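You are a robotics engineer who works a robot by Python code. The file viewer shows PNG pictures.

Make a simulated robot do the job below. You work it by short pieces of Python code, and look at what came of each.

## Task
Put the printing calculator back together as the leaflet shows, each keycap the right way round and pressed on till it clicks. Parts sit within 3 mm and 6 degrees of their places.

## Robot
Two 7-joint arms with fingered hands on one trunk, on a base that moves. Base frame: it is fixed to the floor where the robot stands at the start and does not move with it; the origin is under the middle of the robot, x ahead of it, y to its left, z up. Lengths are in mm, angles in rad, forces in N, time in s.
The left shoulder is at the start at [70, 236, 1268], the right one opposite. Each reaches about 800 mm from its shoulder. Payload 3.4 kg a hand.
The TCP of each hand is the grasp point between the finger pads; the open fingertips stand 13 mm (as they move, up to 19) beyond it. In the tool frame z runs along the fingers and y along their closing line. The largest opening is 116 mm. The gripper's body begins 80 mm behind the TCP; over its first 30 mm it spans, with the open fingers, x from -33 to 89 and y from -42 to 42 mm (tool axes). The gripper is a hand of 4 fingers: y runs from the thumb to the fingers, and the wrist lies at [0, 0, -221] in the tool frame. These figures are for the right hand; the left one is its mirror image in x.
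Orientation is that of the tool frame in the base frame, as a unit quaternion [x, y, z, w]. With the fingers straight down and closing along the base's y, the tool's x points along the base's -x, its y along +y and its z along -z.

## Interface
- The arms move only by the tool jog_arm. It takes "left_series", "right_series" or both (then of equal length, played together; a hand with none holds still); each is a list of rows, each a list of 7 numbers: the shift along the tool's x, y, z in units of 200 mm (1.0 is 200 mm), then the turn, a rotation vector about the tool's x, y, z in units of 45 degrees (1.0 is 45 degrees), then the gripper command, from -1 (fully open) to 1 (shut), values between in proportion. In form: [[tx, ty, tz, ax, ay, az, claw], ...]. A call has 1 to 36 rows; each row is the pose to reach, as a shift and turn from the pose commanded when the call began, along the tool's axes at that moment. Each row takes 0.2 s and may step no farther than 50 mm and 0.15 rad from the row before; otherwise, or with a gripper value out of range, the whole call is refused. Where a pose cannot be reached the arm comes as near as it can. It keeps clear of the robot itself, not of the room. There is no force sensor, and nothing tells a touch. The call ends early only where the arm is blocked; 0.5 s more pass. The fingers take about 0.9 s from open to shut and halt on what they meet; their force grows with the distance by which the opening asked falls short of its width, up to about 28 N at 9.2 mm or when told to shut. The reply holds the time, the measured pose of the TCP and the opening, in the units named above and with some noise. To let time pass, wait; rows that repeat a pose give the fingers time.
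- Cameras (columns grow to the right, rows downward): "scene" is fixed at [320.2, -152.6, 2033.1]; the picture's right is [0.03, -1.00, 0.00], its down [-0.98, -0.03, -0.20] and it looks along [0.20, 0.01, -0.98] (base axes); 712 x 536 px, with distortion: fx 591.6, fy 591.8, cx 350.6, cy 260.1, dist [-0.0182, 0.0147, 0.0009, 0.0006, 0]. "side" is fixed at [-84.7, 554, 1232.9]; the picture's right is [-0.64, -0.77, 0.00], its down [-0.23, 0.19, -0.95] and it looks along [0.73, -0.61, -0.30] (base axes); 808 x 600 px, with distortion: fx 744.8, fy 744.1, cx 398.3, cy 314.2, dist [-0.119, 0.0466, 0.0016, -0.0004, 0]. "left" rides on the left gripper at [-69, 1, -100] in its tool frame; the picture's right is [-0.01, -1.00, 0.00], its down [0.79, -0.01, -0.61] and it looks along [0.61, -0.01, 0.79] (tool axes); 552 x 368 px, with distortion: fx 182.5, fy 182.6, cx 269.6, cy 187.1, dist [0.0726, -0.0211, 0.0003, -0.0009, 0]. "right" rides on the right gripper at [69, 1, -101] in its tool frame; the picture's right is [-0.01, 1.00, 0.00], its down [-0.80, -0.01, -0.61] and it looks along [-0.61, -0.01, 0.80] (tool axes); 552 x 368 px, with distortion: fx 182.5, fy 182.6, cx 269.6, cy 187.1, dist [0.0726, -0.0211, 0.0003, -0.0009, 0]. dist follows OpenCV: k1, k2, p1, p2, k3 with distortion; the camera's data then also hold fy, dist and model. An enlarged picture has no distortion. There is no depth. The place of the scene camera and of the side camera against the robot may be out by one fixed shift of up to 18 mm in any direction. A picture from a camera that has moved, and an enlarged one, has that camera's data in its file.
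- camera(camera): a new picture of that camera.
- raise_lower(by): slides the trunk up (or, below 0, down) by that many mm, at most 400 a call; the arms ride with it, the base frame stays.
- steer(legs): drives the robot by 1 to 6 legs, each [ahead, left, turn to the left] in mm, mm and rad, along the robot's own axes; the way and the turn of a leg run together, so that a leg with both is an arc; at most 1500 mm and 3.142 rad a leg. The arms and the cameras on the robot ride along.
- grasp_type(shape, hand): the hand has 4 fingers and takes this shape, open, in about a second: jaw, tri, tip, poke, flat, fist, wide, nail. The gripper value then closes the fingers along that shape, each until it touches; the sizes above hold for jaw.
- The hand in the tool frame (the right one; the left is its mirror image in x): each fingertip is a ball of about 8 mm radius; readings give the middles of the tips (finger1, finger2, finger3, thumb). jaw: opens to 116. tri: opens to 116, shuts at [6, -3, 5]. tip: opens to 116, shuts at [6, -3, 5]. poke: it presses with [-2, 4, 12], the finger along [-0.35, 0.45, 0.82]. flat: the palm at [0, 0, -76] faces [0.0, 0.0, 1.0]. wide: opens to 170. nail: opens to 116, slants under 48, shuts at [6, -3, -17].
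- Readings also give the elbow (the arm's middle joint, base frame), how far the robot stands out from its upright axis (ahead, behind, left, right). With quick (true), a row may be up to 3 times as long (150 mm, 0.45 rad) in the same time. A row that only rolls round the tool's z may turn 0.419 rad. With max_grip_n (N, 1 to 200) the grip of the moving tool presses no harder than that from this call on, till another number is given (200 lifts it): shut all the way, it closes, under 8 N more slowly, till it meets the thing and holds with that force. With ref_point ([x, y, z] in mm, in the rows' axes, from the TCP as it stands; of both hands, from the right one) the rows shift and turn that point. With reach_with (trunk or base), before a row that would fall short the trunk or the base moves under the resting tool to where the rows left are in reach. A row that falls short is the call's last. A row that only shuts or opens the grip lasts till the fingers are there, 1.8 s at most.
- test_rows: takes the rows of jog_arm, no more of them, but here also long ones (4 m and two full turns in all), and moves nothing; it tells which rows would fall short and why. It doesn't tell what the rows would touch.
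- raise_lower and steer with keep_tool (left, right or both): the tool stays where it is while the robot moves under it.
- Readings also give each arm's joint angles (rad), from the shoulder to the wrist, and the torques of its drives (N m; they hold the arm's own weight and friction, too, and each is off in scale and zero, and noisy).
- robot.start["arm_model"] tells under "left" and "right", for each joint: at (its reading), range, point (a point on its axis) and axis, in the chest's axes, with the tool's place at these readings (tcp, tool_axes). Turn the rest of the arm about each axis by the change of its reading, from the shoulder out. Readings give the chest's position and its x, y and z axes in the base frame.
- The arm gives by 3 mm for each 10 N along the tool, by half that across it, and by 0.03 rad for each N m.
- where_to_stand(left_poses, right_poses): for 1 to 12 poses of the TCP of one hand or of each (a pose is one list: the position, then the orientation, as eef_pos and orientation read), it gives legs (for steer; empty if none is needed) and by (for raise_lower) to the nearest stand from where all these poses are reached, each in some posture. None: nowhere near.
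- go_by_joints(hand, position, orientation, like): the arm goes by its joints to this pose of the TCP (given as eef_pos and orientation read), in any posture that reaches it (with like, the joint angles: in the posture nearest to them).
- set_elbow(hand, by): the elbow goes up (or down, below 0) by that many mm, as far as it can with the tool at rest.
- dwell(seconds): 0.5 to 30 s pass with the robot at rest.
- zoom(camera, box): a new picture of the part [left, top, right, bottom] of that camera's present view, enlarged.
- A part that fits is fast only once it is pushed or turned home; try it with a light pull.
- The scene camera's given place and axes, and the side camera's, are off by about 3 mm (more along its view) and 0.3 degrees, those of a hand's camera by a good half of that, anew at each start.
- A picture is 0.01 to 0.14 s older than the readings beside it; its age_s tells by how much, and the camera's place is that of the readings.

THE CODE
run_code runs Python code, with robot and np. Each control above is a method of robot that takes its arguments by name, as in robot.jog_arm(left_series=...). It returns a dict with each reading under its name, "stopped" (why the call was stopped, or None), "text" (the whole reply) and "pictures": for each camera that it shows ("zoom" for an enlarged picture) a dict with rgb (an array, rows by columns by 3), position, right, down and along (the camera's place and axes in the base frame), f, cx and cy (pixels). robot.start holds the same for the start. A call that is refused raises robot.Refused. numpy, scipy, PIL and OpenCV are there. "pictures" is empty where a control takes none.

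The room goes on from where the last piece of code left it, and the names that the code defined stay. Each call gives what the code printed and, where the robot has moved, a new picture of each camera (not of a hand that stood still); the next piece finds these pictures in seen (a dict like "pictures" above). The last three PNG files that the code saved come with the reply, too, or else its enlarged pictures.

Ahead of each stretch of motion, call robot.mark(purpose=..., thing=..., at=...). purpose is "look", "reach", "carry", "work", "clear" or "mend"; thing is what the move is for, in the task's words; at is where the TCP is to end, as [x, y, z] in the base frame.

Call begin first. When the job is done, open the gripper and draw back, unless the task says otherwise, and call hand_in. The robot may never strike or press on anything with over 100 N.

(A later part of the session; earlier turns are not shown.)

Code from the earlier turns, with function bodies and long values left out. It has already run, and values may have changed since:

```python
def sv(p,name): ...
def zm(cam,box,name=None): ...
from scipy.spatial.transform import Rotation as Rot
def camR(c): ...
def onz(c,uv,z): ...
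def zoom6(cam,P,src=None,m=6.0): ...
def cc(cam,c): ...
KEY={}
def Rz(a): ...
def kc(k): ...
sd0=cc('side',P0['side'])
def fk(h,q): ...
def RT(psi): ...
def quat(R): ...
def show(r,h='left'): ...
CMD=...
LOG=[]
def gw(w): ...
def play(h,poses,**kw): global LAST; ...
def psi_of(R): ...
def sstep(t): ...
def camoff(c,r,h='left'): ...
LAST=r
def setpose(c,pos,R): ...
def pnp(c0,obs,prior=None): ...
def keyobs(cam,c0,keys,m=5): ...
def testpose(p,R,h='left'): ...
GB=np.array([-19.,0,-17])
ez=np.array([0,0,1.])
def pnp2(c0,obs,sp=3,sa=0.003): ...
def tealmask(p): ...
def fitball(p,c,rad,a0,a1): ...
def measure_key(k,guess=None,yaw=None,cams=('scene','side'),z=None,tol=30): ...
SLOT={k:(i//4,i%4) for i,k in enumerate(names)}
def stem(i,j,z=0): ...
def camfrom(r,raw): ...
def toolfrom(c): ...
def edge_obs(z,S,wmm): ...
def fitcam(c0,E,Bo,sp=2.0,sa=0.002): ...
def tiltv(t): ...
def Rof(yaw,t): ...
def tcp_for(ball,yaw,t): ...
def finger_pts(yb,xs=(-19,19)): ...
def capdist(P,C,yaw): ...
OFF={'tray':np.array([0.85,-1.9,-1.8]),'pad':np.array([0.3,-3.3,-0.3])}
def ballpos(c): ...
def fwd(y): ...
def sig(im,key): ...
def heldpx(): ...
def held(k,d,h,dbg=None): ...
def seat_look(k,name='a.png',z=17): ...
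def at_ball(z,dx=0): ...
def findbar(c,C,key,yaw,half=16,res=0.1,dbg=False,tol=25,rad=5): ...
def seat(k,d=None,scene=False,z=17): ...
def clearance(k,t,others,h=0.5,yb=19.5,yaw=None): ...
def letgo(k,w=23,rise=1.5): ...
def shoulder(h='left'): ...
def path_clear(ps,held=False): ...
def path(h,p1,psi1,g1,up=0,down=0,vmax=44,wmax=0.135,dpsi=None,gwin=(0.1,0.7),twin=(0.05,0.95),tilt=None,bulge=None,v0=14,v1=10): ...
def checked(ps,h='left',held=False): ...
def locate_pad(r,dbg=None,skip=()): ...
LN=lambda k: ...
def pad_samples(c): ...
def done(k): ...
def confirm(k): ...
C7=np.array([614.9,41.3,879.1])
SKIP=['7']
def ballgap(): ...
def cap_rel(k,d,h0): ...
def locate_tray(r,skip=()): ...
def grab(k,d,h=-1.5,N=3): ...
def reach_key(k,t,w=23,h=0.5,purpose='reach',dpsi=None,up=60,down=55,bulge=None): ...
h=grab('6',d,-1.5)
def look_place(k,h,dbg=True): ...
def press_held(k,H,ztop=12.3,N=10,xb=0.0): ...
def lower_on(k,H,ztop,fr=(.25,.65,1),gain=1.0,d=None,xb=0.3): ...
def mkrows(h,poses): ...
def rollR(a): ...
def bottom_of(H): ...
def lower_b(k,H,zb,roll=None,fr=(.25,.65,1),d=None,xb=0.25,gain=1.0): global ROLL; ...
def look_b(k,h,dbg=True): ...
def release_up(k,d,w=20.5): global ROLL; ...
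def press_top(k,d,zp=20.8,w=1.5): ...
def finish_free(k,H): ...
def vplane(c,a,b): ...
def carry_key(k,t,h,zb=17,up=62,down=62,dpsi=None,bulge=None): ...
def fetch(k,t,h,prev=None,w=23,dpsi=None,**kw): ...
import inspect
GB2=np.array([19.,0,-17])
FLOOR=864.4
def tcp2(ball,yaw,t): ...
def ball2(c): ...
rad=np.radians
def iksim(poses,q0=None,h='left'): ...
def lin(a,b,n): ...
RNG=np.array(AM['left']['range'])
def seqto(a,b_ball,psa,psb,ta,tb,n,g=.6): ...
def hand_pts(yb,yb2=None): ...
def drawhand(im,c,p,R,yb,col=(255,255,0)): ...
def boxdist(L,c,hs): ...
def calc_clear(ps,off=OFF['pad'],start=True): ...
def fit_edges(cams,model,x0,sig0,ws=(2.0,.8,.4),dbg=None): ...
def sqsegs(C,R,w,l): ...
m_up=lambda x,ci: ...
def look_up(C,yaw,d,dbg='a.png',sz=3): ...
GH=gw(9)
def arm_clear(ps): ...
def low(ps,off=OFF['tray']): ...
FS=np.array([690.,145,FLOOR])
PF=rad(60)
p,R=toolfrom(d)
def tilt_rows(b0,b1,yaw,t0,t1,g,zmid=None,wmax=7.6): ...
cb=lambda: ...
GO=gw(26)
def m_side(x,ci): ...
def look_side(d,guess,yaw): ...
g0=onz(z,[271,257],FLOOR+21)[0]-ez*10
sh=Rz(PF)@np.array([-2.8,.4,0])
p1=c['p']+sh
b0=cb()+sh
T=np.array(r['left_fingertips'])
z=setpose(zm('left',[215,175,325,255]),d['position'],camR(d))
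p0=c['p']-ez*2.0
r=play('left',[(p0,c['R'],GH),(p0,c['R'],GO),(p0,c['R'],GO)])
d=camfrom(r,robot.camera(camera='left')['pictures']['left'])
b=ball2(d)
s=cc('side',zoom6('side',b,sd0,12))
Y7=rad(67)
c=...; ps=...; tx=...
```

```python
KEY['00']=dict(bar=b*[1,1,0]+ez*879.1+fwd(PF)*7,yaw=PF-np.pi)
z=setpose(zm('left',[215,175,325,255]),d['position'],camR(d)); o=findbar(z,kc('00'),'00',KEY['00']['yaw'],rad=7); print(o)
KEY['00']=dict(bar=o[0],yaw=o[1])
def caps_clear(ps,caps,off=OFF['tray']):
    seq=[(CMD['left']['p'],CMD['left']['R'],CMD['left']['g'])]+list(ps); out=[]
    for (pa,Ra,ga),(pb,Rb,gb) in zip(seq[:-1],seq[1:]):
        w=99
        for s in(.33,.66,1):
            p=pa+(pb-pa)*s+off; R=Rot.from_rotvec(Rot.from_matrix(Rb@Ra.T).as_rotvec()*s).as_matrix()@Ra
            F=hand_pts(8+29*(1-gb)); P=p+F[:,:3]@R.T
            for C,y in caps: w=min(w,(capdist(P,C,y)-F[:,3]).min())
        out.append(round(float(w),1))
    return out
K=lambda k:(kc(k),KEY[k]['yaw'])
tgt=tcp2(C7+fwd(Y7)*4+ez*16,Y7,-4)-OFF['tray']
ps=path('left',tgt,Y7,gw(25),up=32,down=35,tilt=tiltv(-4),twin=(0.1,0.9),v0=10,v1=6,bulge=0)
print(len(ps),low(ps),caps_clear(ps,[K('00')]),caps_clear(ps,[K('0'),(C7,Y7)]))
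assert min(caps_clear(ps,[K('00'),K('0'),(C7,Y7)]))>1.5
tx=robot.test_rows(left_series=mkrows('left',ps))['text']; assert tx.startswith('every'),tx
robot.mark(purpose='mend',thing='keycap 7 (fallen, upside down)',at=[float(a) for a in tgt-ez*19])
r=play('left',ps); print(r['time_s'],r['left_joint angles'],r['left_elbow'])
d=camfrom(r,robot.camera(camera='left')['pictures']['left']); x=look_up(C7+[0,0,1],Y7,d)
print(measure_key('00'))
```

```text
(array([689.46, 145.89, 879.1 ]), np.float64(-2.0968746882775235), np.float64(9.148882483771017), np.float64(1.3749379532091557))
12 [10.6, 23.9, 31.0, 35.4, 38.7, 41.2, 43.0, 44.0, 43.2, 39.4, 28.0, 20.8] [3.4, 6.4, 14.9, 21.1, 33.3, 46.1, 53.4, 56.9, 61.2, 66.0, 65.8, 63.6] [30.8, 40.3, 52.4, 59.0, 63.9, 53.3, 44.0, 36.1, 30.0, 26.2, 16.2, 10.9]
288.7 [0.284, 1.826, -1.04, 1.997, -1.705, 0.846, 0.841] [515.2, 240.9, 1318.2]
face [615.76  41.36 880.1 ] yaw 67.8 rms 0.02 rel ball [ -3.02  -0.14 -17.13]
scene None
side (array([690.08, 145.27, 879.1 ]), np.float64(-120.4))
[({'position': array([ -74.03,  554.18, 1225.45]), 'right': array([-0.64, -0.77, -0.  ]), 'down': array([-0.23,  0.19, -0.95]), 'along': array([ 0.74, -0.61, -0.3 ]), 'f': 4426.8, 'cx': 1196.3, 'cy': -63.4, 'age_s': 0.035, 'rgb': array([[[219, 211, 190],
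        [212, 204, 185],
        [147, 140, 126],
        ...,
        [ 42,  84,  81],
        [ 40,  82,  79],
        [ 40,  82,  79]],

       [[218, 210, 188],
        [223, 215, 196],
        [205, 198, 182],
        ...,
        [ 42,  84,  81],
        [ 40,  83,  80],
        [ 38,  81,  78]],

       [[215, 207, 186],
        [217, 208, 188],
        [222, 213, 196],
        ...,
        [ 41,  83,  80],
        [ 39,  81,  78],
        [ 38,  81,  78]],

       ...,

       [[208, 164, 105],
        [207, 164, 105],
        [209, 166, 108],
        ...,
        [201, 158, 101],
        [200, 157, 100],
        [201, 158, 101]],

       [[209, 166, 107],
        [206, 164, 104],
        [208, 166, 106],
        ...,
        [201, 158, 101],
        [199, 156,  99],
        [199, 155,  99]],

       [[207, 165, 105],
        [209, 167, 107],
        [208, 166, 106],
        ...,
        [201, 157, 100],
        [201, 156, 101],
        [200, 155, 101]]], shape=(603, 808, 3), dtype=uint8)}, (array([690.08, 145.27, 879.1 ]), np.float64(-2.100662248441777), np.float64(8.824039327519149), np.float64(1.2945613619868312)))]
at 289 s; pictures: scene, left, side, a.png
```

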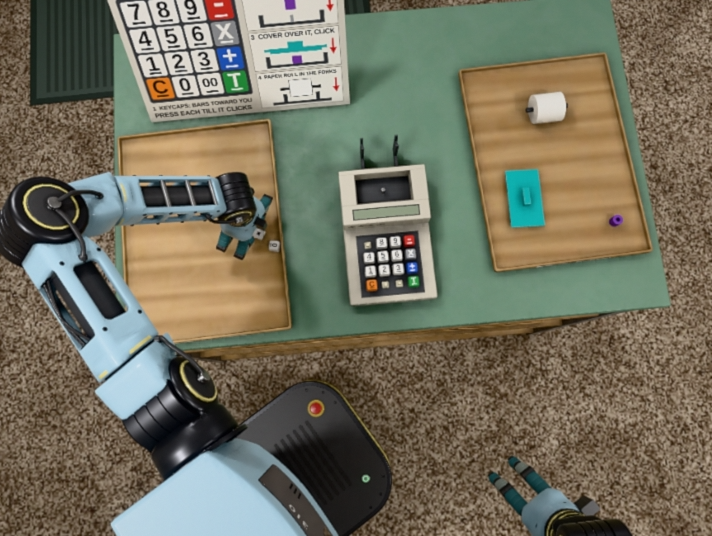

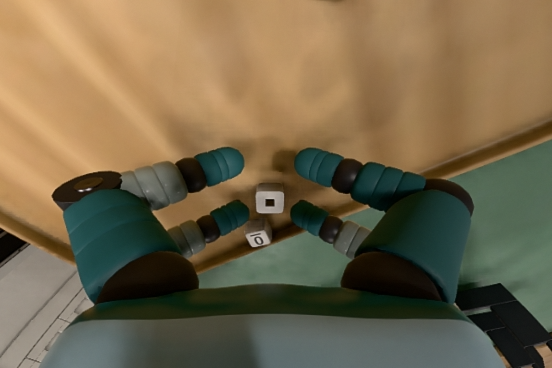

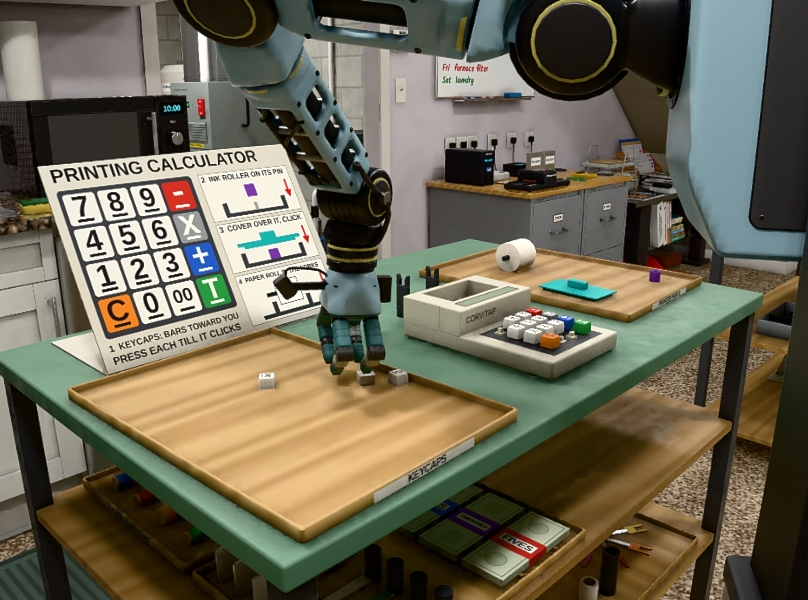

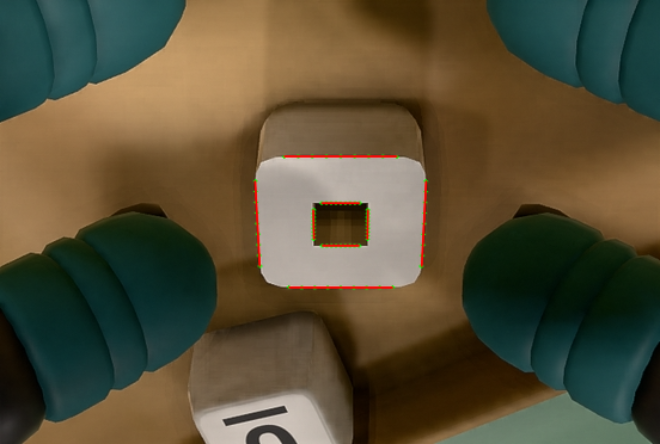

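```python
c=CMD['left']; dl=x[:3]+fwd(Y7)*4-ez*2.9-ball2(d)
ps=[(c['p']+dl*[1,1,f],c['R'],c['g']) for f in(.12,.5,.88,1)]; print(caps_clear(ps,[K('0')]))
r=play('left',ps); d=camfrom(r,robot.camera(camera='left')['pictures']['left']); x=look_up(x[:3],x[3],d,None)
e=(x[:3]-ball2(d))@Rz(Y7); assert abs(e[1])<2 and 1.8<e[2]<4.2 and -6<e[0]<-2
c=CMD['left']; r=play('left',[(c['p'],c['R'],GH)],max_grip_n=4); T=np.array(r['left_fingertips']); print(T); assert 30<T[1,1]-T[2,1]<37
d=camfrom(r,robot.camera(camera='left')['pictures']['left']); x=look_up(x[:3],x[3],d,None); e=(x[:3]-ball2(d))@Rz(Y7)
hrel=(8.5-e[0])*.883+(14.5-e[2])*.469; print('ball height at touch-down',hrel)
FS=np.array([606.,165,FLOOR]); PF=rad(62)
tgt=tcp2(FS+ez*(hrel+0.8),PF,-66)-OFF['tray']
ps=path('left',tgt,PF,GH,up=26,down=18,tilt=tiltv(-66),twin=(0.12,0.97),v0=8,v1=4,vmax=26,bulge=0)
print(len(ps),low(ps),caps_clear(ps,[K('0'),K('00')]),[round((p+R@GB2)[2]-FLOOR) for p,R,g in ps])
tx=robot.test_rows(left_series=mkrows('left',ps))['text']; print(tx[:200])
```

```text
[30.9, 28.9, 28.0, 27.3]
face [615.13  42.33 879.91] yaw 67.9 rms 0.02 rel ball [-4.35 -0.13  3.28]
[[-19.6  13.4 -18.9]
 [ 18.1  16.  -17.7]
 [ 19.9 -16.1 -17.6]
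 [-18.9 -14.1 -19.5]]
face [615.33  41.72 880.77] yaw 67.7 rms 0.06 rel ball [-4.58 -0.11  3.84]
ball height at touch-down 16.55023777374505
12 [5.1, 17.1, 21.1, 23.1, 24.0, 24.4, 24.5, 24.2, 23.4, 20.6, 13.6, 9.3] [25.2, 27.1, 34.4, 43.0, 49.5, 49.7, 50.9, 50.2, 43.6, 36.1, 31.1, 29.6] [16, 28, 33, 35, 36, 36, 36, 35, 33, 30, 23, 19]
every row is in reach
left fingertips at the last pose, as now bent (base frame): [[599.0, 183.0, 918.0], [591.0, 171.0, 883.0], [619.0, 156.0, 883.0], [624.0, 170.0, 918.0]]
at 292 s; pictures: scene, left, side, 1590_zoom.png, 1593_zoom.png
```

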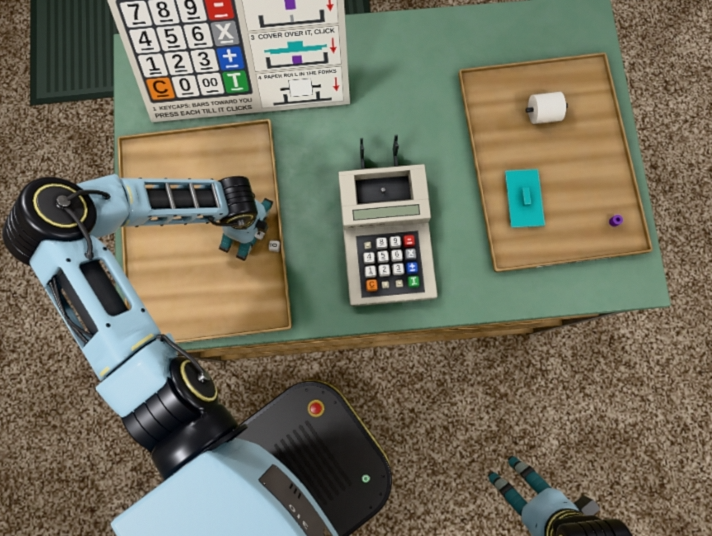

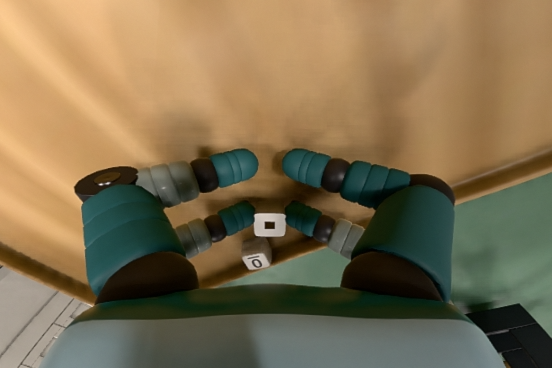

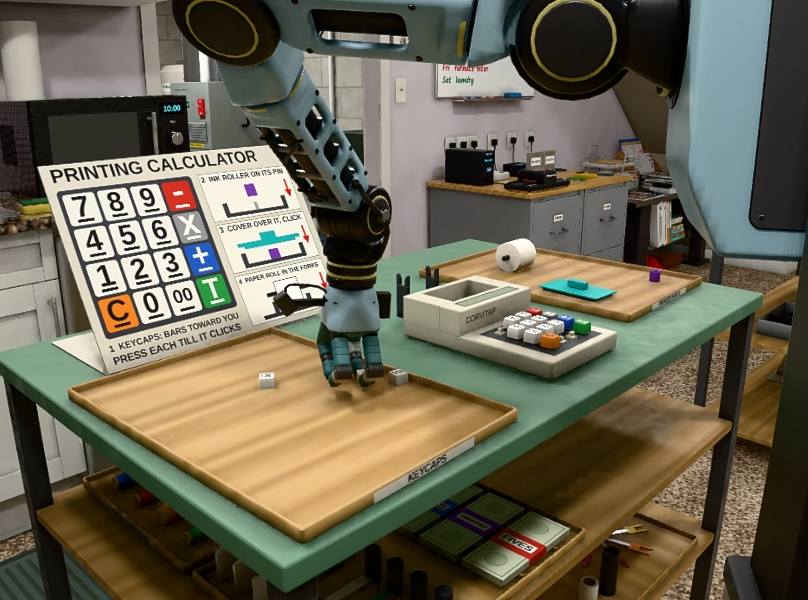

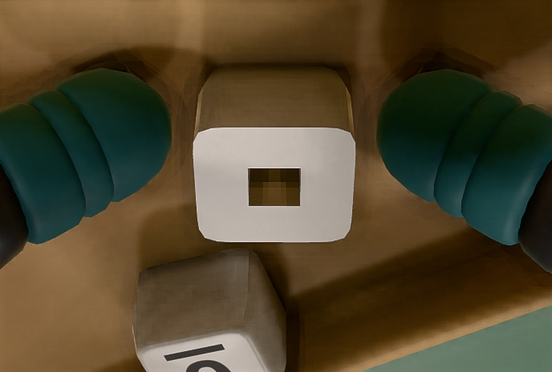

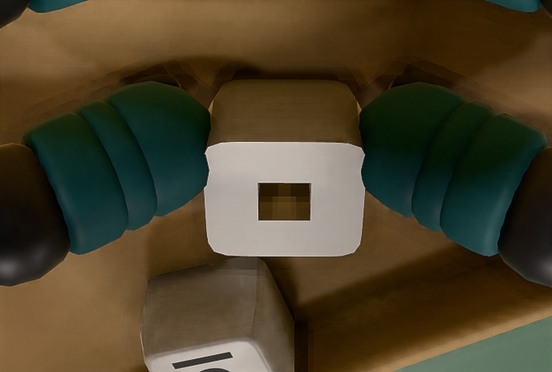

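```python
robot.mark(purpose='mend',thing='keycap 7: turn it over in the tray',at=[float(a) for a in tgt])
r=play('left',ps); d=camfrom(r,robot.camera(camera='left')['pictures']['left']); b=ball2(d); print('ball',b-FS,r['left_joint angles'],r['left_fingertips'])
T=np.array(r['left_fingertips']); assert 30<T[1,1]-T[2,1]<37 and not r['stopped'] and abs(b[2]-FLOOR-18.8)<1.5
sv(zm('left',[215,175,325,255]),'c.png')
c=CMD['left']; b0=cb()
ps=[(c['p'],c['R'],GO),(c['p'],c['R'],GO)]+tilt_rows(b0,b0-fwd(PF)*6.5-ez*3.0,PF,-66,-4,GO)
print(low(ps),caps_clear(ps,[K('00')])); assert robot.test_rows(left_series=mkrows('left',ps))['text'].startswith('every')
r=play('left',ps); print(r['time_s'],r['left_eef_pos'],CMD['left']['p'],r['left_fingertips'])
d=camfrom(r,robot.camera(camera='left')['pictures']['left']); b=ball2(d); print('ball',b-FS)
z=setpose(zm('left',[215,175,325,255]),d['position'],camR(d)); sv(z,'a.png')
s=cc('side',zoom6('side',b,sd0,9)); sv(s,'b.png')
```

```text
ball [-1.95  0.03 19.35] [0.079, 1.407, -1.021, 1.972, -2.616, 1.936, 1.272] [[-19.6, 13.4, -18.9], [18.1, 16.0, -17.7], [19.9, -16.1, -17.6], [-18.9, -14.1, -19.5]]
[9.3, 9.3, 9.1, 8.5, 7.6, 6.7, 6.0, 5.5, 5.0, 4.7, 4.5, 4.5] [25.1, 25.1, 25.1, 25.4, 25.6, 25.5, 25.2, 24.8, 24.2, 23.4, 22.3, 20.4]
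298.9 [614.3, 176.4, 863.8] [610.9  178.54 864.62] [[-19.4, 20.7, -16.8], [18.9, 20.6, -18.5], [18.7, -20.5, -17.7], [-19.1, -21.0, -17.2]]
ball [-1.2  -6.34 15.05]
at 299 s; pictures: scene, left, side, c.png, a.png, b.png
```

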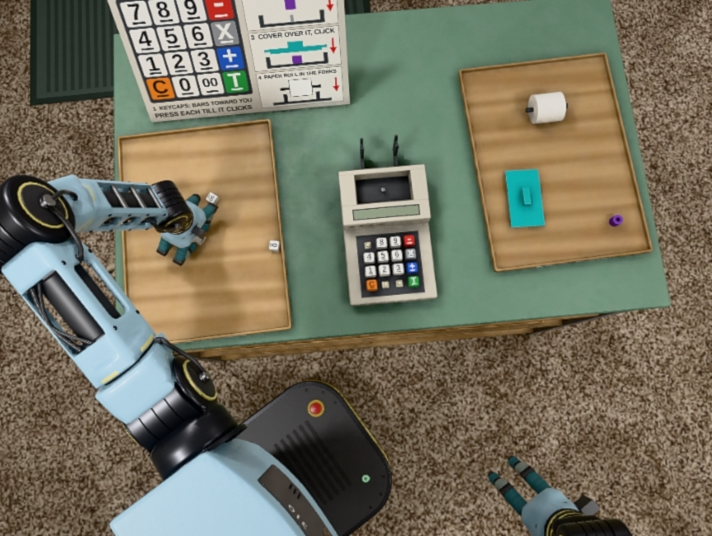

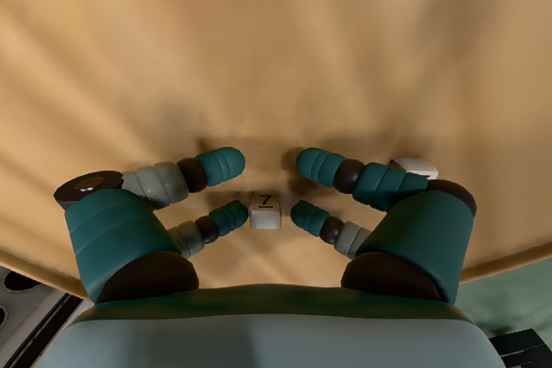

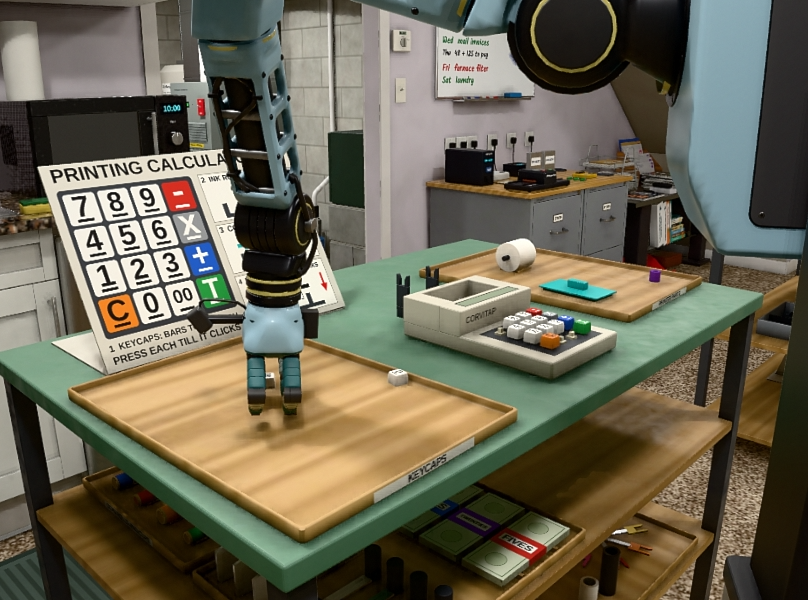

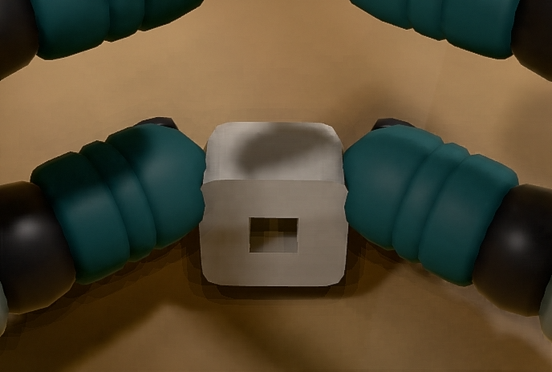

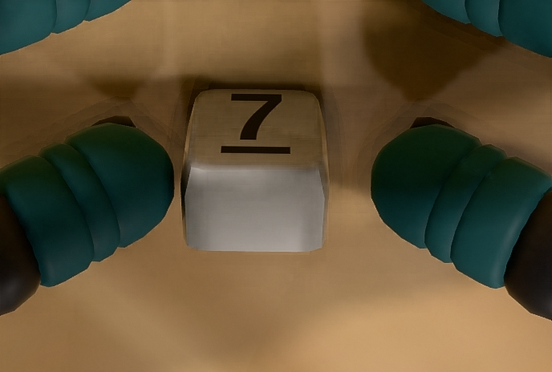

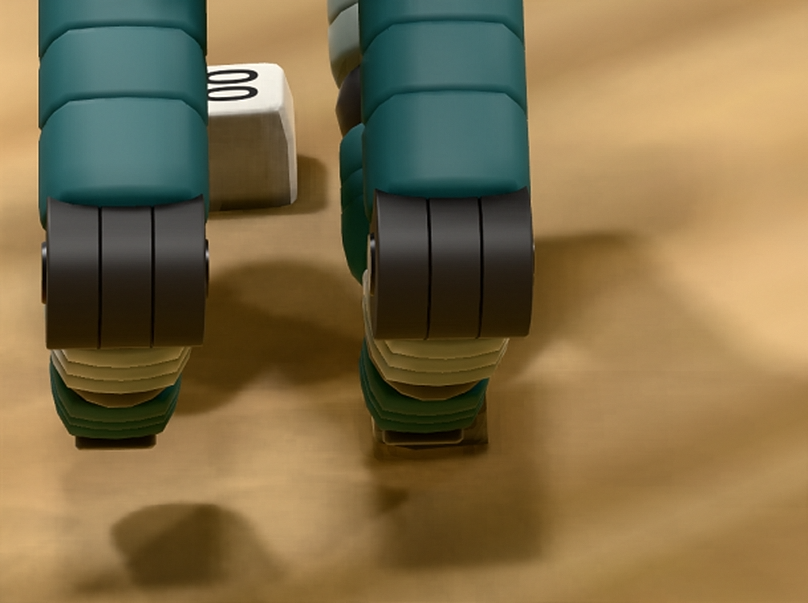

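```python
c=CMD['left']; sh=Rz(PF)@np.array([-1.8,2.4,0.2]); p1=c['p']+sh; b0=cb()+sh
ps=[(p1,c['R'],GO),(p1,c['R'],GH)]
r=play('left',ps,max_grip_n=4); T=np.array(r['left_fingertips']); print(T); assert 30<T[1,1]-T[2,1]<37
c=CMD['left']; sv(zm('left',[215,175,325,255]),'c.png')
ps=[(c['p']+ez*2.5,c['R'],GH)]+tilt_rows(b0+ez*2.5,b0-ez*2.4,PF,-4,-66,GH,zmid=lambda s:4.5*np.sin(np.pi*s)**1.0)
print(low(ps),caps_clear(ps,[K('00')])); tx=robot.test_rows(left_series=mkrows('left',ps))['text']; assert tx.startswith('every'),tx
r=play('left',ps); print(r['time_s'],r['left_eef_pos'],CMD['left']['p'],r['left_fingertips'],r['left_joint angles'],r['left_elbow'])
d=camfrom(r,robot.camera(camera='left')['pictures']['left']); b=ball2(d); print('ball',b-FS)
z=setpose(zm('left',[215,175,325,255]),d['position'],camR(d)); sv(z,'a.png')
s=cc('side',zoom6('side',b,sd0,12)); sv(s,'b.png')
```

```text
[[-19.3  13.1 -19. ]
 [ 19.2  15.9 -17.5]
 [ 19.3 -15.6 -17. ]
 [-18.3 -14.1 -18.8]]
[7.2, 7.5, 8.3, 8.9, 9.3, 9.3, 8.8, 8.0, 6.9, 5.2, 4.1] [27.1, 29.0, 31.6, 33.3, 34.7, 35.6, 36.1, 36.3, 36.2, 36.2, 36.3]
307.3 [611.3, 180.0, 889.6] [609.4  180.83 888.49] [[-19.3, 13.1, -19.0], [19.2, 15.9, -17.5], [19.4, -16.2, -18.1], [-18.3, -14.1, -18.8]] [0.058, 1.361, -0.995, 1.955, -2.639, 1.96, 1.265] [514.8, 217.4, 1193.3]
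ball [-5.58 -5.53 14.7 ]
at 308 s; pictures: scene, left, side, c.png, a.png, b.png
```

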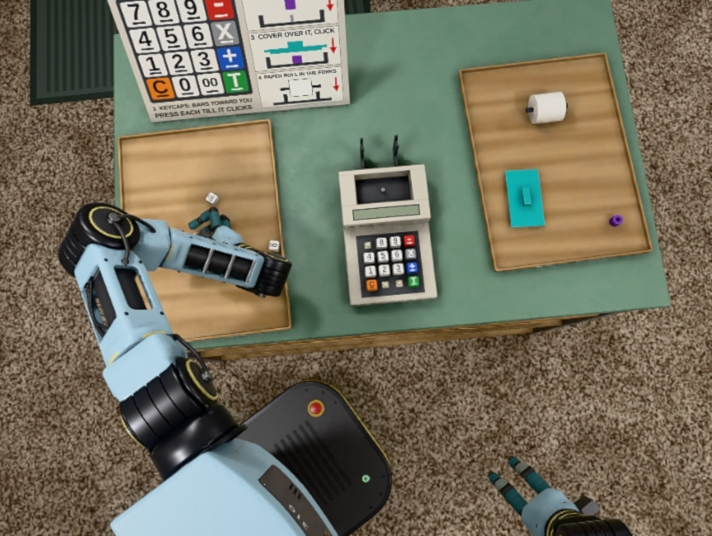

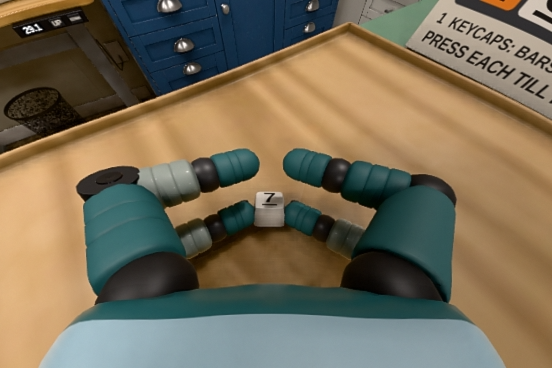

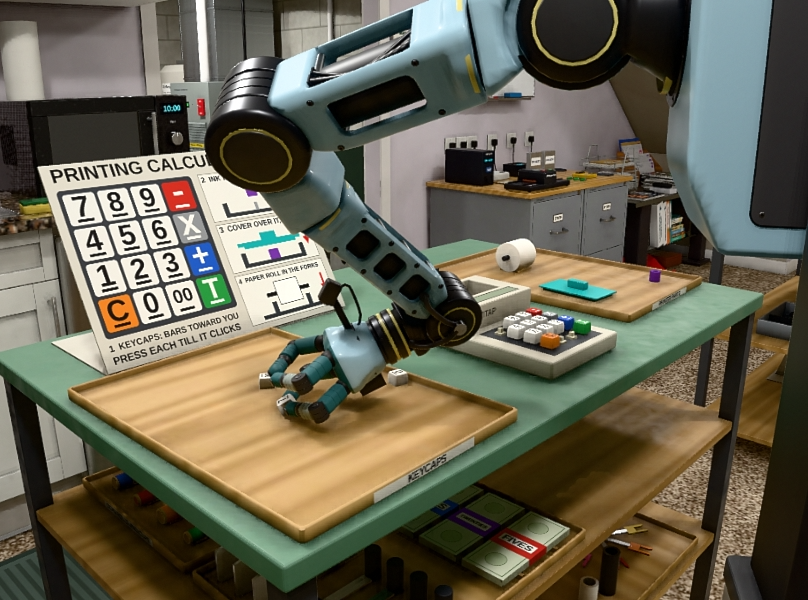

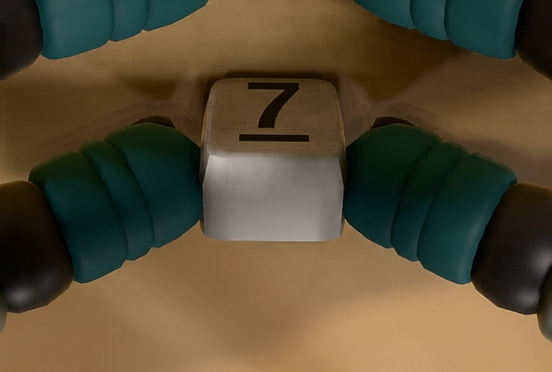

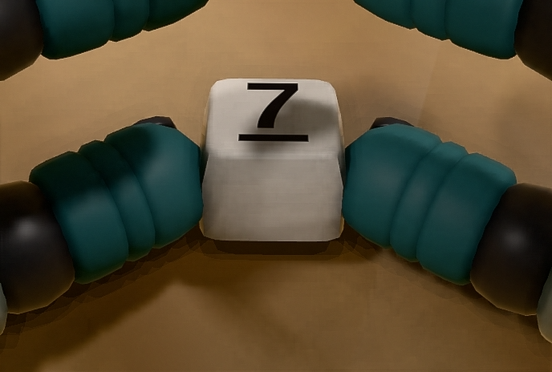

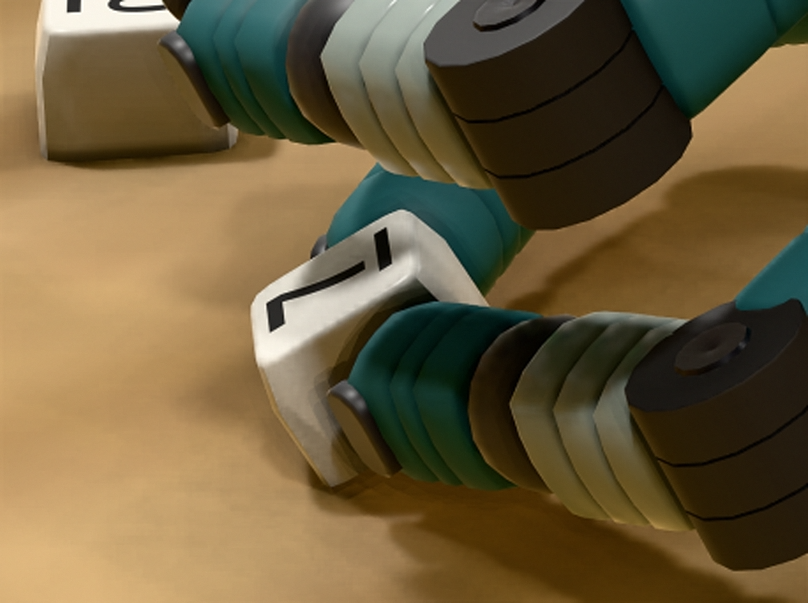

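```python
c=CMD['left']; p0=c['p']-ez*1.0
r=play('left',[(p0,c['R'],GH),(p0,c['R'],GO),(p0,c['R'],GO)])
d=camfrom(r,robot.camera(camera='left')['pictures']['left']); b=ball2(d)
KEY['7']=dict(bar=b*[1,1,0]+ez*879.1-fwd(PF)*4,yaw=PF)
z=setpose(zm('left',[215,175,325,255],'a.png'),d['position'],camR(d)); o=findbar(z,kc('7'),'7',PF,rad=7); print(o[0],np.degrees(o[1]),o[2:])
KEY['7']=dict(bar=o[0],yaw=o[1]); SKIP.clear()
mk=measure_key('00'); mk=measure_key('0')
prev=None
for h_,cm,rr in LOG:
    T=np.array(rr['left_fingertips']); gp=T[0,1]-T[3,1]
    if cm['g']==1.0 and 27<gp<40:
        s_='%.1f z %.1f %.1f x %.1f %.1f | idle %.1f z %.1f %.1f'%(gp,T[0,2],T[3,2],T[0,0],T[3,0],T[1,1]-T[2,1],T[1,2],T[2,2])
        if s_!=prev: print(rr['time_s'],s_)
        prev=s_
```

```text
[599.59 157.24 879.1 ] 62.31664269397053 (np.float64(9.18791569086392), np.float64(1.3856002993223004))
scene (array([690.11, 145.26, 879.1 ]), np.float64(-120.4))
side (array([690.07, 145.28, 879.1 ]), np.float64(-120.4))
scene (array([592.18,  14.55, 879.1 ]), np.float64(-94.3))
side (array([592.  ,  14.77, 879.1 ]), np.float64(-94.4))
26.2 33.6 z -18.4 -15.7 x -18.6 -18.9 | idle 13.4 z -16.9 -17.5
27.0 30.4 z -17.7 -17.8 x -19.5 -18.9 | idle 14.3 z -19.4 -18.7
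34.2 31.1 z -18.1 -17.0 x -19.2 -19.0 | idle 14.3 z -19.4 -18.7
35.2 30.6 z -18.3 -16.7 x -19.3 -18.4 | idle 14.3 z -19.4 -18.7
44.0 30.2 z -17.5 -18.4 x -18.5 -19.8 | idle 14.3 z -18.1 -17.6
51.6 34.3 z -17.1 -17.9 x -19.3 -19.1 | idle 14.3 z -17.0 -17.1
55.7 30.2 z -17.4 -18.0 x -18.9 -19.2 | idle 13.3 z -18.3 -18.4
57.7 27.6 z -17.8 -19.1 x -19.8 -18.7 | idle 11.0 z -19.2 -18.4
65.0 32.5 z -17.2 -18.6 x -18.7 -19.2 | idle 14.0 z -17.1 -16.4
74.8 32.1 z -17.7 -16.8 x -18.7 -18.6 | idle 14.6 z -16.7 -17.5
77.3 33.6 z -16.7 -16.4 x -19.1 -18.6 | idle 14.7 z -17.2 -17.0
81.2 31.0 z -17.1 -17.5 x -19.0 -19.0 | idle 13.2 z -17.6 -18.1
82.1 30.6 z -18.5 -17.5 x -19.7 -19.0 | idle 13.2 z -17.6 -18.1
82.9 29.3 z -18.5 -17.9 x -19.7 -19.0 | idle 13.2 z -17.6 -18.1
93.8 34.7 z -17.2 -17.2 x -19.0 -18.8 | idle 13.8 z -17.2 -16.3
98.4 30.9 z -16.8 -17.6 x -19.8 -18.9 | idle 14.2 z -17.9 -18.2
100.5 28.5 z -17.4 -18.8 x -19.1 -18.8 | idle 11.5 z -19.5 -20.0
101.4 30.6 z -17.7 -16.4 x -19.4 -18.5 | idle 11.6 z -17.8 -18.3
109.9 34.5 z -16.9 -17.9 x -19.8 -19.3 | idle 13.2 z -17.1 -17.0
115.1 30.1 z -18.3 -17.7 x -19.2 -18.4 | idle 13.7 z -17.1 -17.8
117.9 29.5 z -19.0 -18.1 x -18.9 -19.1 | idle 11.8 z -18.7 -19.0
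118.8 30.0 z -17.6 -18.1 x -18.9 -19.1 | idle 10.6 z -17.8 -17.9
128.9 34.8 z -17.4 -18.3 x -18.8 -18.3 | idle 13.4 z -17.7 -17.6
135.9 30.8 z -17.4 -18.5 x -20.1 -19.3 | idle 12.7 z -17.6 -17.6
147.1 33.9 z -16.5 -16.2 x -19.7 -19.6 | idle 13.7 z -16.5 -16.2
150.6 30.4 z -17.4 -17.1 x -18.6 -19.3 | idle 14.1 z -18.5 -17.9
151.5 29.1 z -18.6 -17.1 x -19.3 -19.3 | idle 14.1 z -18.5 -17.9
152.9 29.3 z -18.6 -17.7 x -19.3 -18.8 | idle 14.1 z -18.5 -17.9
162.2 34.0 z -16.8 -17.8 x -19.4 -19.0 | idle 15.0 z -17.2 -17.0
165.6 32.1 z -18.1 -16.9 x -18.5 -19.1 | idle 13.2 z -17.9 -17.6
166.6 31.8 z -18.1 -17.8 x -18.5 -19.2 | idle 13.2 z -17.9 -17.6
167.6 28.7 z -17.6 -17.8 x -18.8 -18.0 | idle 11.8 z -19.0 -19.5
168.5 31.5 z -16.4 -18.2 x -18.9 -19.4 | idle 12.2 z -18.5 -18.7
175.9 35.2 z -17.4 -18.9 x -19.2 -19.4 | idle 14.1 z -18.2 -17.7
179.5 31.4 z -17.5 -18.1 x -19.3 -19.0 | idle 12.7 z -19.1 -18.5
181.6 28.7 z -19.0 -19.8 x -18.8 -18.9 | idle 10.1 z -18.8 -18.8
182.4 29.8 z -17.2 -18.0 x -18.2 -18.5 | idle 12.4 z -18.1 -18.0
189.9 33.7 z -17.3 -16.9 x -18.9 -18.4 | idle 14.6 z -16.7 -16.8
194.1 30.4 z -16.9 -16.5 x -19.6 -19.5 | idle 12.7 z -18.4 -17.8
206.4 33.3 z -17.2 -16.8 x -18.3 -18.7 | idle 16.9 z -18.2 -16.3
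209.5 31.3 z -15.7 -17.6 x -18.9 -19.2 | idle 14.1 z -19.5 -19.4
211.0 30.4 z -17.1 -17.6 x -19.1 -19.2 | idle 14.1 z -19.5 -19.4
211.9 30.3 z -18.2 -17.6 x -18.3 -19.2 | idle 14.1 z -19.5 -19.4
222.6 33.6 z -17.0 -16.9 x -19.4 -19.0 | idle 13.6 z -17.7 -17.3
226.9 29.7 z -16.9 -17.9 x -18.6 -18.7 | idle 14.0 z -17.7 -18.1
227.9 30.1 z -18.3 -17.9 x -19.3 -18.7 | idle 14.0 z -17.7 -18.1
228.8 27.2 z -18.5 -18.6 x -19.4 -19.2 | idle 11.0 z -18.7 -19.1
229.8 29.0 z -17.4 -18.6 x -19.0 -19.2 | idle 12.1 z -18.5 -18.0
238.4 31.5 z -17.5 -16.8 x -18.6 -18.9 | idle 14.3 z -17.8 -17.8
243.8 32.8 z -17.0 -16.7 x -19.3 -19.7 | idle 14.3 z -17.8 -17.8
244.9 32.1 z -17.0 -17.9 x -19.3 -18.6 | idle 14.3 z -17.8 -17.8
245.8 29.8 z -17.4 -18.6 x -19.0 -19.0 | idle 11.5 z -19.7 -18.4
246.8 30.8 z -17.4 -18.6 x -19.0 -18.9 | idle 12.3 z -17.9 -18.2
254.2 33.1 z -17.3 -18.2 x -19.7 -18.5 | idle 13.5 z -17.0 -18.6
at 311 s; pictures: scene, left, side, a.png
```

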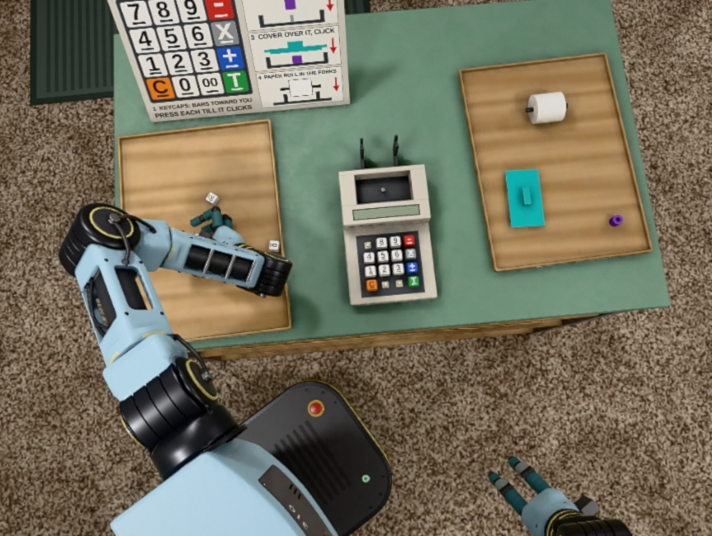

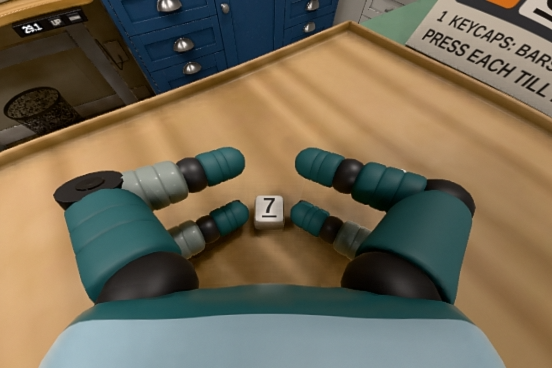

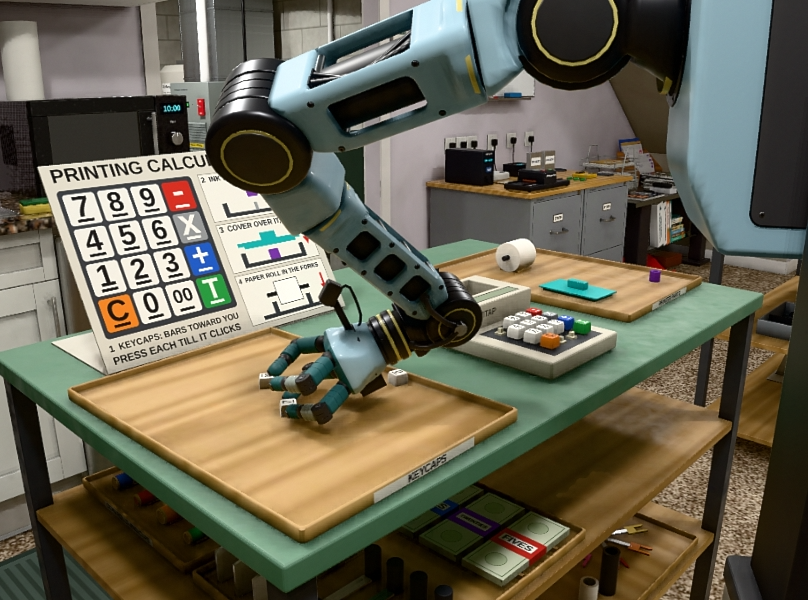

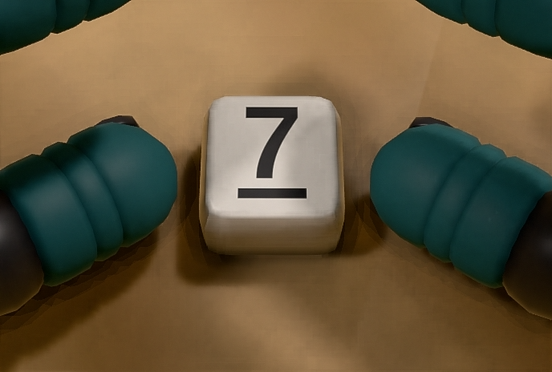

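```python
src=''
for n in ['grab','carry_key','lower_b','press_held']:
    s_=inspect.getsource(globals()[n]).replace("c['R'],1.0)","c['R'],GH)").replace("tgt,PY,1.0,","tgt,PY,GH,").replace("Q@c['R'],1.0)","Q@c['R'],GH)")
    src+=s_+'\n'
SRC_GH=src; print([l.strip()[:150] for l in src.split('\n') if 'GH' in l]); exec(src,globals())
k='7'; t=17; y=KEY[k]['yaw']; tgt=tcp_for(kc(k)+ez*13,y,t)-OFF['tray']
ps=path('left',tgt,y,gw(24),up=6,down=6,tilt=tiltv(t),twin=(0.0,1.0),v0=1,v1=1)
print(len(ps),low(ps),caps_clear(ps,[K('7')]),caps_clear(ps,[K('00')]))
print([((p+R@GB-kc(k))@Rz(y)).round() for p,R,g in ps])
print(robot.test_rows(left_series=mkrows('left',ps))['text'].split('\n')[0])
```

```text
["ps=([(p1,c['R'],c['g'])] if np.any(e) else [])+[(p1,c['R'],GH)]", "ps=checked(path('left',tgt,PY,GH,up=up,down=down,tilt=tiltv(t),twin=(0.08,0.85),dpsi=dpsi,v0=20,v1=12,bulge=bulge,vmax=32),held=True)", "ps.append((c['p']+dl*[1,1,f]+arm-Q@arm,Q@c['R'],GH))", "r=play('left',[(c['p']+e+ez*(z-z0),c['R'],GH) for z in(19,15.5,ztop,ztop)],max_grip_n=N)", "c=CMD['left']; r=play('left',[(c['p']+ez*z,c['R'],GH) for z in(4,7.2)],max_grip_n=3)"]
14 [4.3, 7.9, 11.1, 13.9, 16.6, 19.3, 21.9, 24.5, 26.9, 29.1, 26.5, 22.3, 18.7, 17.5] [2.8, 3.4, 4.0, 5.5, 8.8, 11.7, 14.9, 18.5, 20.4, 18.0, 14.7, 11.5, 9.4, 8.9] [31.9, 32.6, 35.1, 39.6, 44.3, 48.4, 48.4, 47.2, 45.3, 42.5, 39.0, 34.9, 31.2, 29.9]
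[array([12.,  2., 34.]), array([13.,  2., 36.]), array([13.,  2., 37.]), array([12.,  2., 38.]), array([11.,  2., 37.]), array([10.,  2., 36.]), array([ 9.,  2., 35.]), array([ 7.,  2., 33.]), array([ 6.,  2., 30.]), array([ 4.,  2., 27.]), array([ 2.,  2., 23.]), array([ 0.,  2., 19.]), array([ 0.,  2., 16.]), array([ 1.,  2., 14.])]
every row is in reach
at 311 s; pictures: scene, side
```

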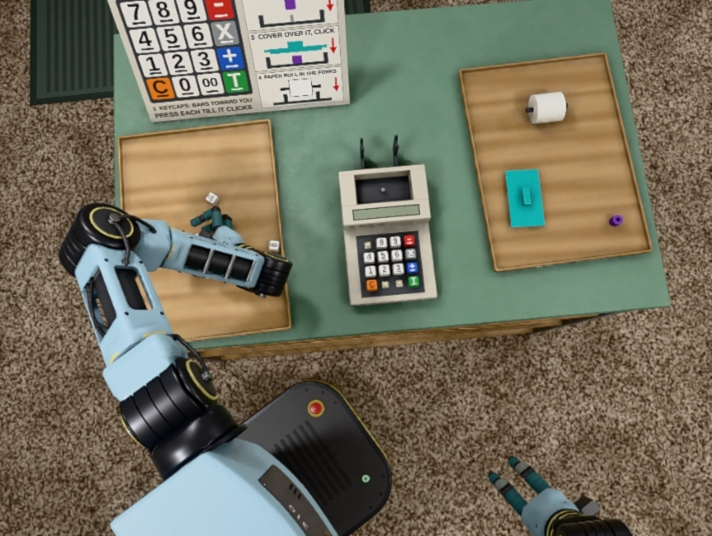

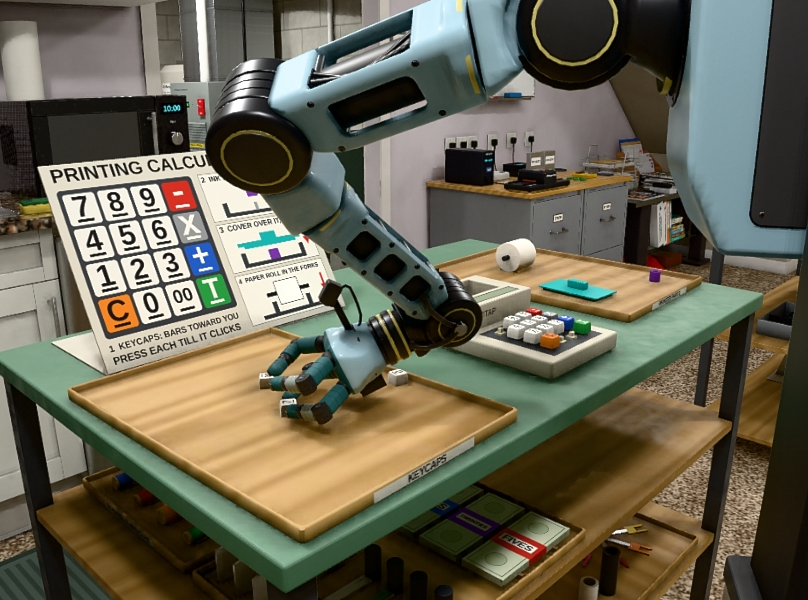

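```python
robot.mark(purpose='reach',thing='keycap 7',at=[float(a) for a in tgt-17*ez])
r=play('left',ps); print(r['time_s'],r['left_joint angles'],r['left_elbow'])
d=locate_tray(r); p,R=toolfrom(d); e=(ballpos(d)-kc(k))@Rz(y)
print('offset',p-CMD['left']['p'],'ball rel key',e,'yaw err %.2f'%np.degrees(psi_of(R)-y), cap_rel(k,d,e[2]))
assert np.abs(e[:2]).max()<5 and 9<e[2]<20
h=grab(k,d,-3.4,N=4); print(h,LAST['left_fingertips']); sv(zm('left',[225,120,317,190]),'a.png')
```

```text
314.1 [0.572, 2.025, -1.604, 1.878, -0.794, 0.585, -0.318] [466.8, 273.1, 1348.4]
Traceback (most recent call last):
  File "code116", line 3, in <module>
    d=locate_tray(r); p,R=toolfrom(d); e=(ballpos(d)-kc(k))@Rz(y)
  File "code60", line 6, in locate_tray
    q=(kc(k)-c0['position'])@camR(c0).T
       ~~^^^
  File "code13", line 10, in kc
    y=KEY[k]['yaw']; return KEY[k]['bar']+BAR*np.array([np.cos(y),np.sin(y),0])
      ~~~^^^
KeyError: 'sv'
at 314 s; pictures: scene, left, side
```

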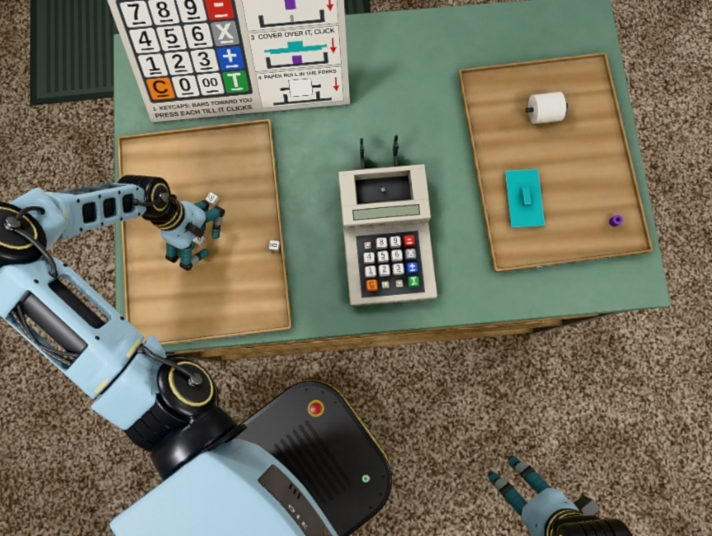

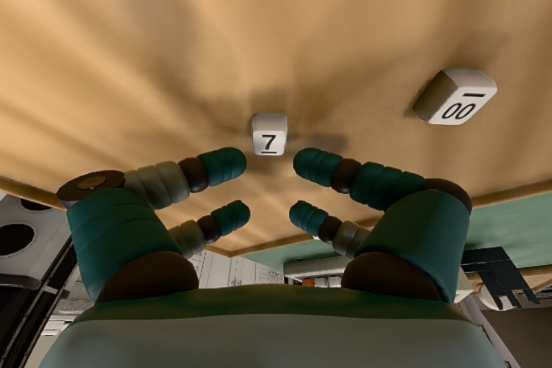

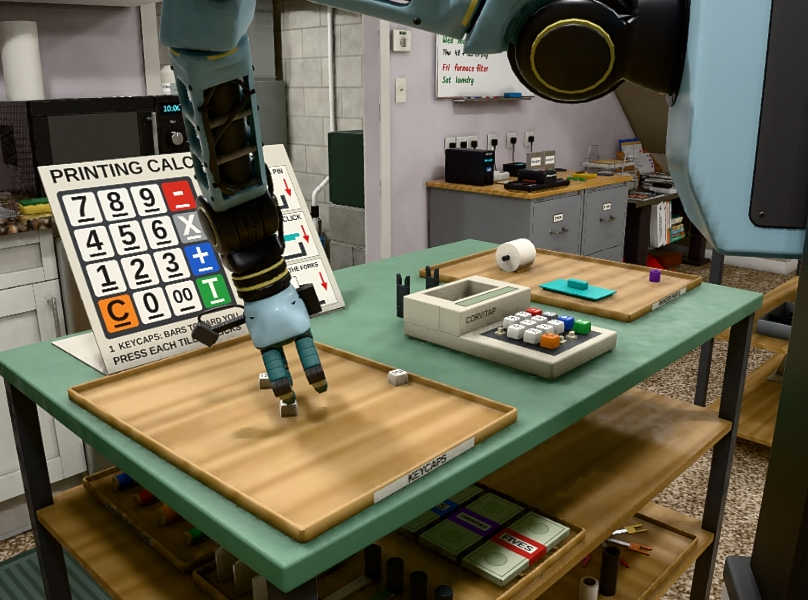

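```python
names=list(SLOT)
import dis
mine={'names','s1','s2','l1','s','im','rad','c','cur','A','B','F','pf','P1','P2','ps','tx','seq','o','Q','mg','S1','S2','S3','d','p','R','hov','tgt','ps0','cl','r','z','x0','x','rms','z2','y1','arm','goal','dl','p1','c0','pre','b','b0','p0','g0','xs','sh','T','K','e','hrel','mk','prev','h_','cm','rr','gp','s_','src','k','t','y','n','f','low','lin','cb'}
def gl(co):
    out={i.argval for i in dis.get_instructions(co) if i.opname=='LOAD_GLOBAL'}
    for q in co.co_consts:
        if hasattr(q,'co_code'): out|=gl(q)
    return out
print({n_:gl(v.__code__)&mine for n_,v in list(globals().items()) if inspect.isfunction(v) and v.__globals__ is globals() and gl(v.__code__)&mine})
d=locate_tray(LAST); p,R=toolfrom(d); e=(ballpos(d)-kc(k))@Rz(y)
print('offset',p-CMD['left']['p'],'ball rel key',e,'yaw err %.2f'%np.degrees(psi_of(R)-y), cap_rel(k,d,e[2]))
assert np.abs(e[:2]).max()<5 and 9<e[2]<20
h=grab(k,d,-3.4,N=4); print(h,LAST['left_fingertips']); sv(zm('left',[225,120,317,190]),'a.png')
```

```text
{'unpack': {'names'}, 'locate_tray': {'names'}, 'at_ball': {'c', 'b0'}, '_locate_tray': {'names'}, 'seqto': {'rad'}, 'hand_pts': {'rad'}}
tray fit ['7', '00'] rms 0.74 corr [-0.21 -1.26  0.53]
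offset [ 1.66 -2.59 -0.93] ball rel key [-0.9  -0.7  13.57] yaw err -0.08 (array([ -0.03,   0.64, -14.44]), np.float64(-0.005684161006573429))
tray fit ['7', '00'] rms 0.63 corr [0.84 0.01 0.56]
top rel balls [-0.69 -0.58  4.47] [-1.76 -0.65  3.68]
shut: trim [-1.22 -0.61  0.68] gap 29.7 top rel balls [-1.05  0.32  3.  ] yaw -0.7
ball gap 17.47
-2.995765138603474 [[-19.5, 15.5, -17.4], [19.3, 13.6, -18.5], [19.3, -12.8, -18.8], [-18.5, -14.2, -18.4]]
at 317 s; pictures: scene, left, side, a.png
```

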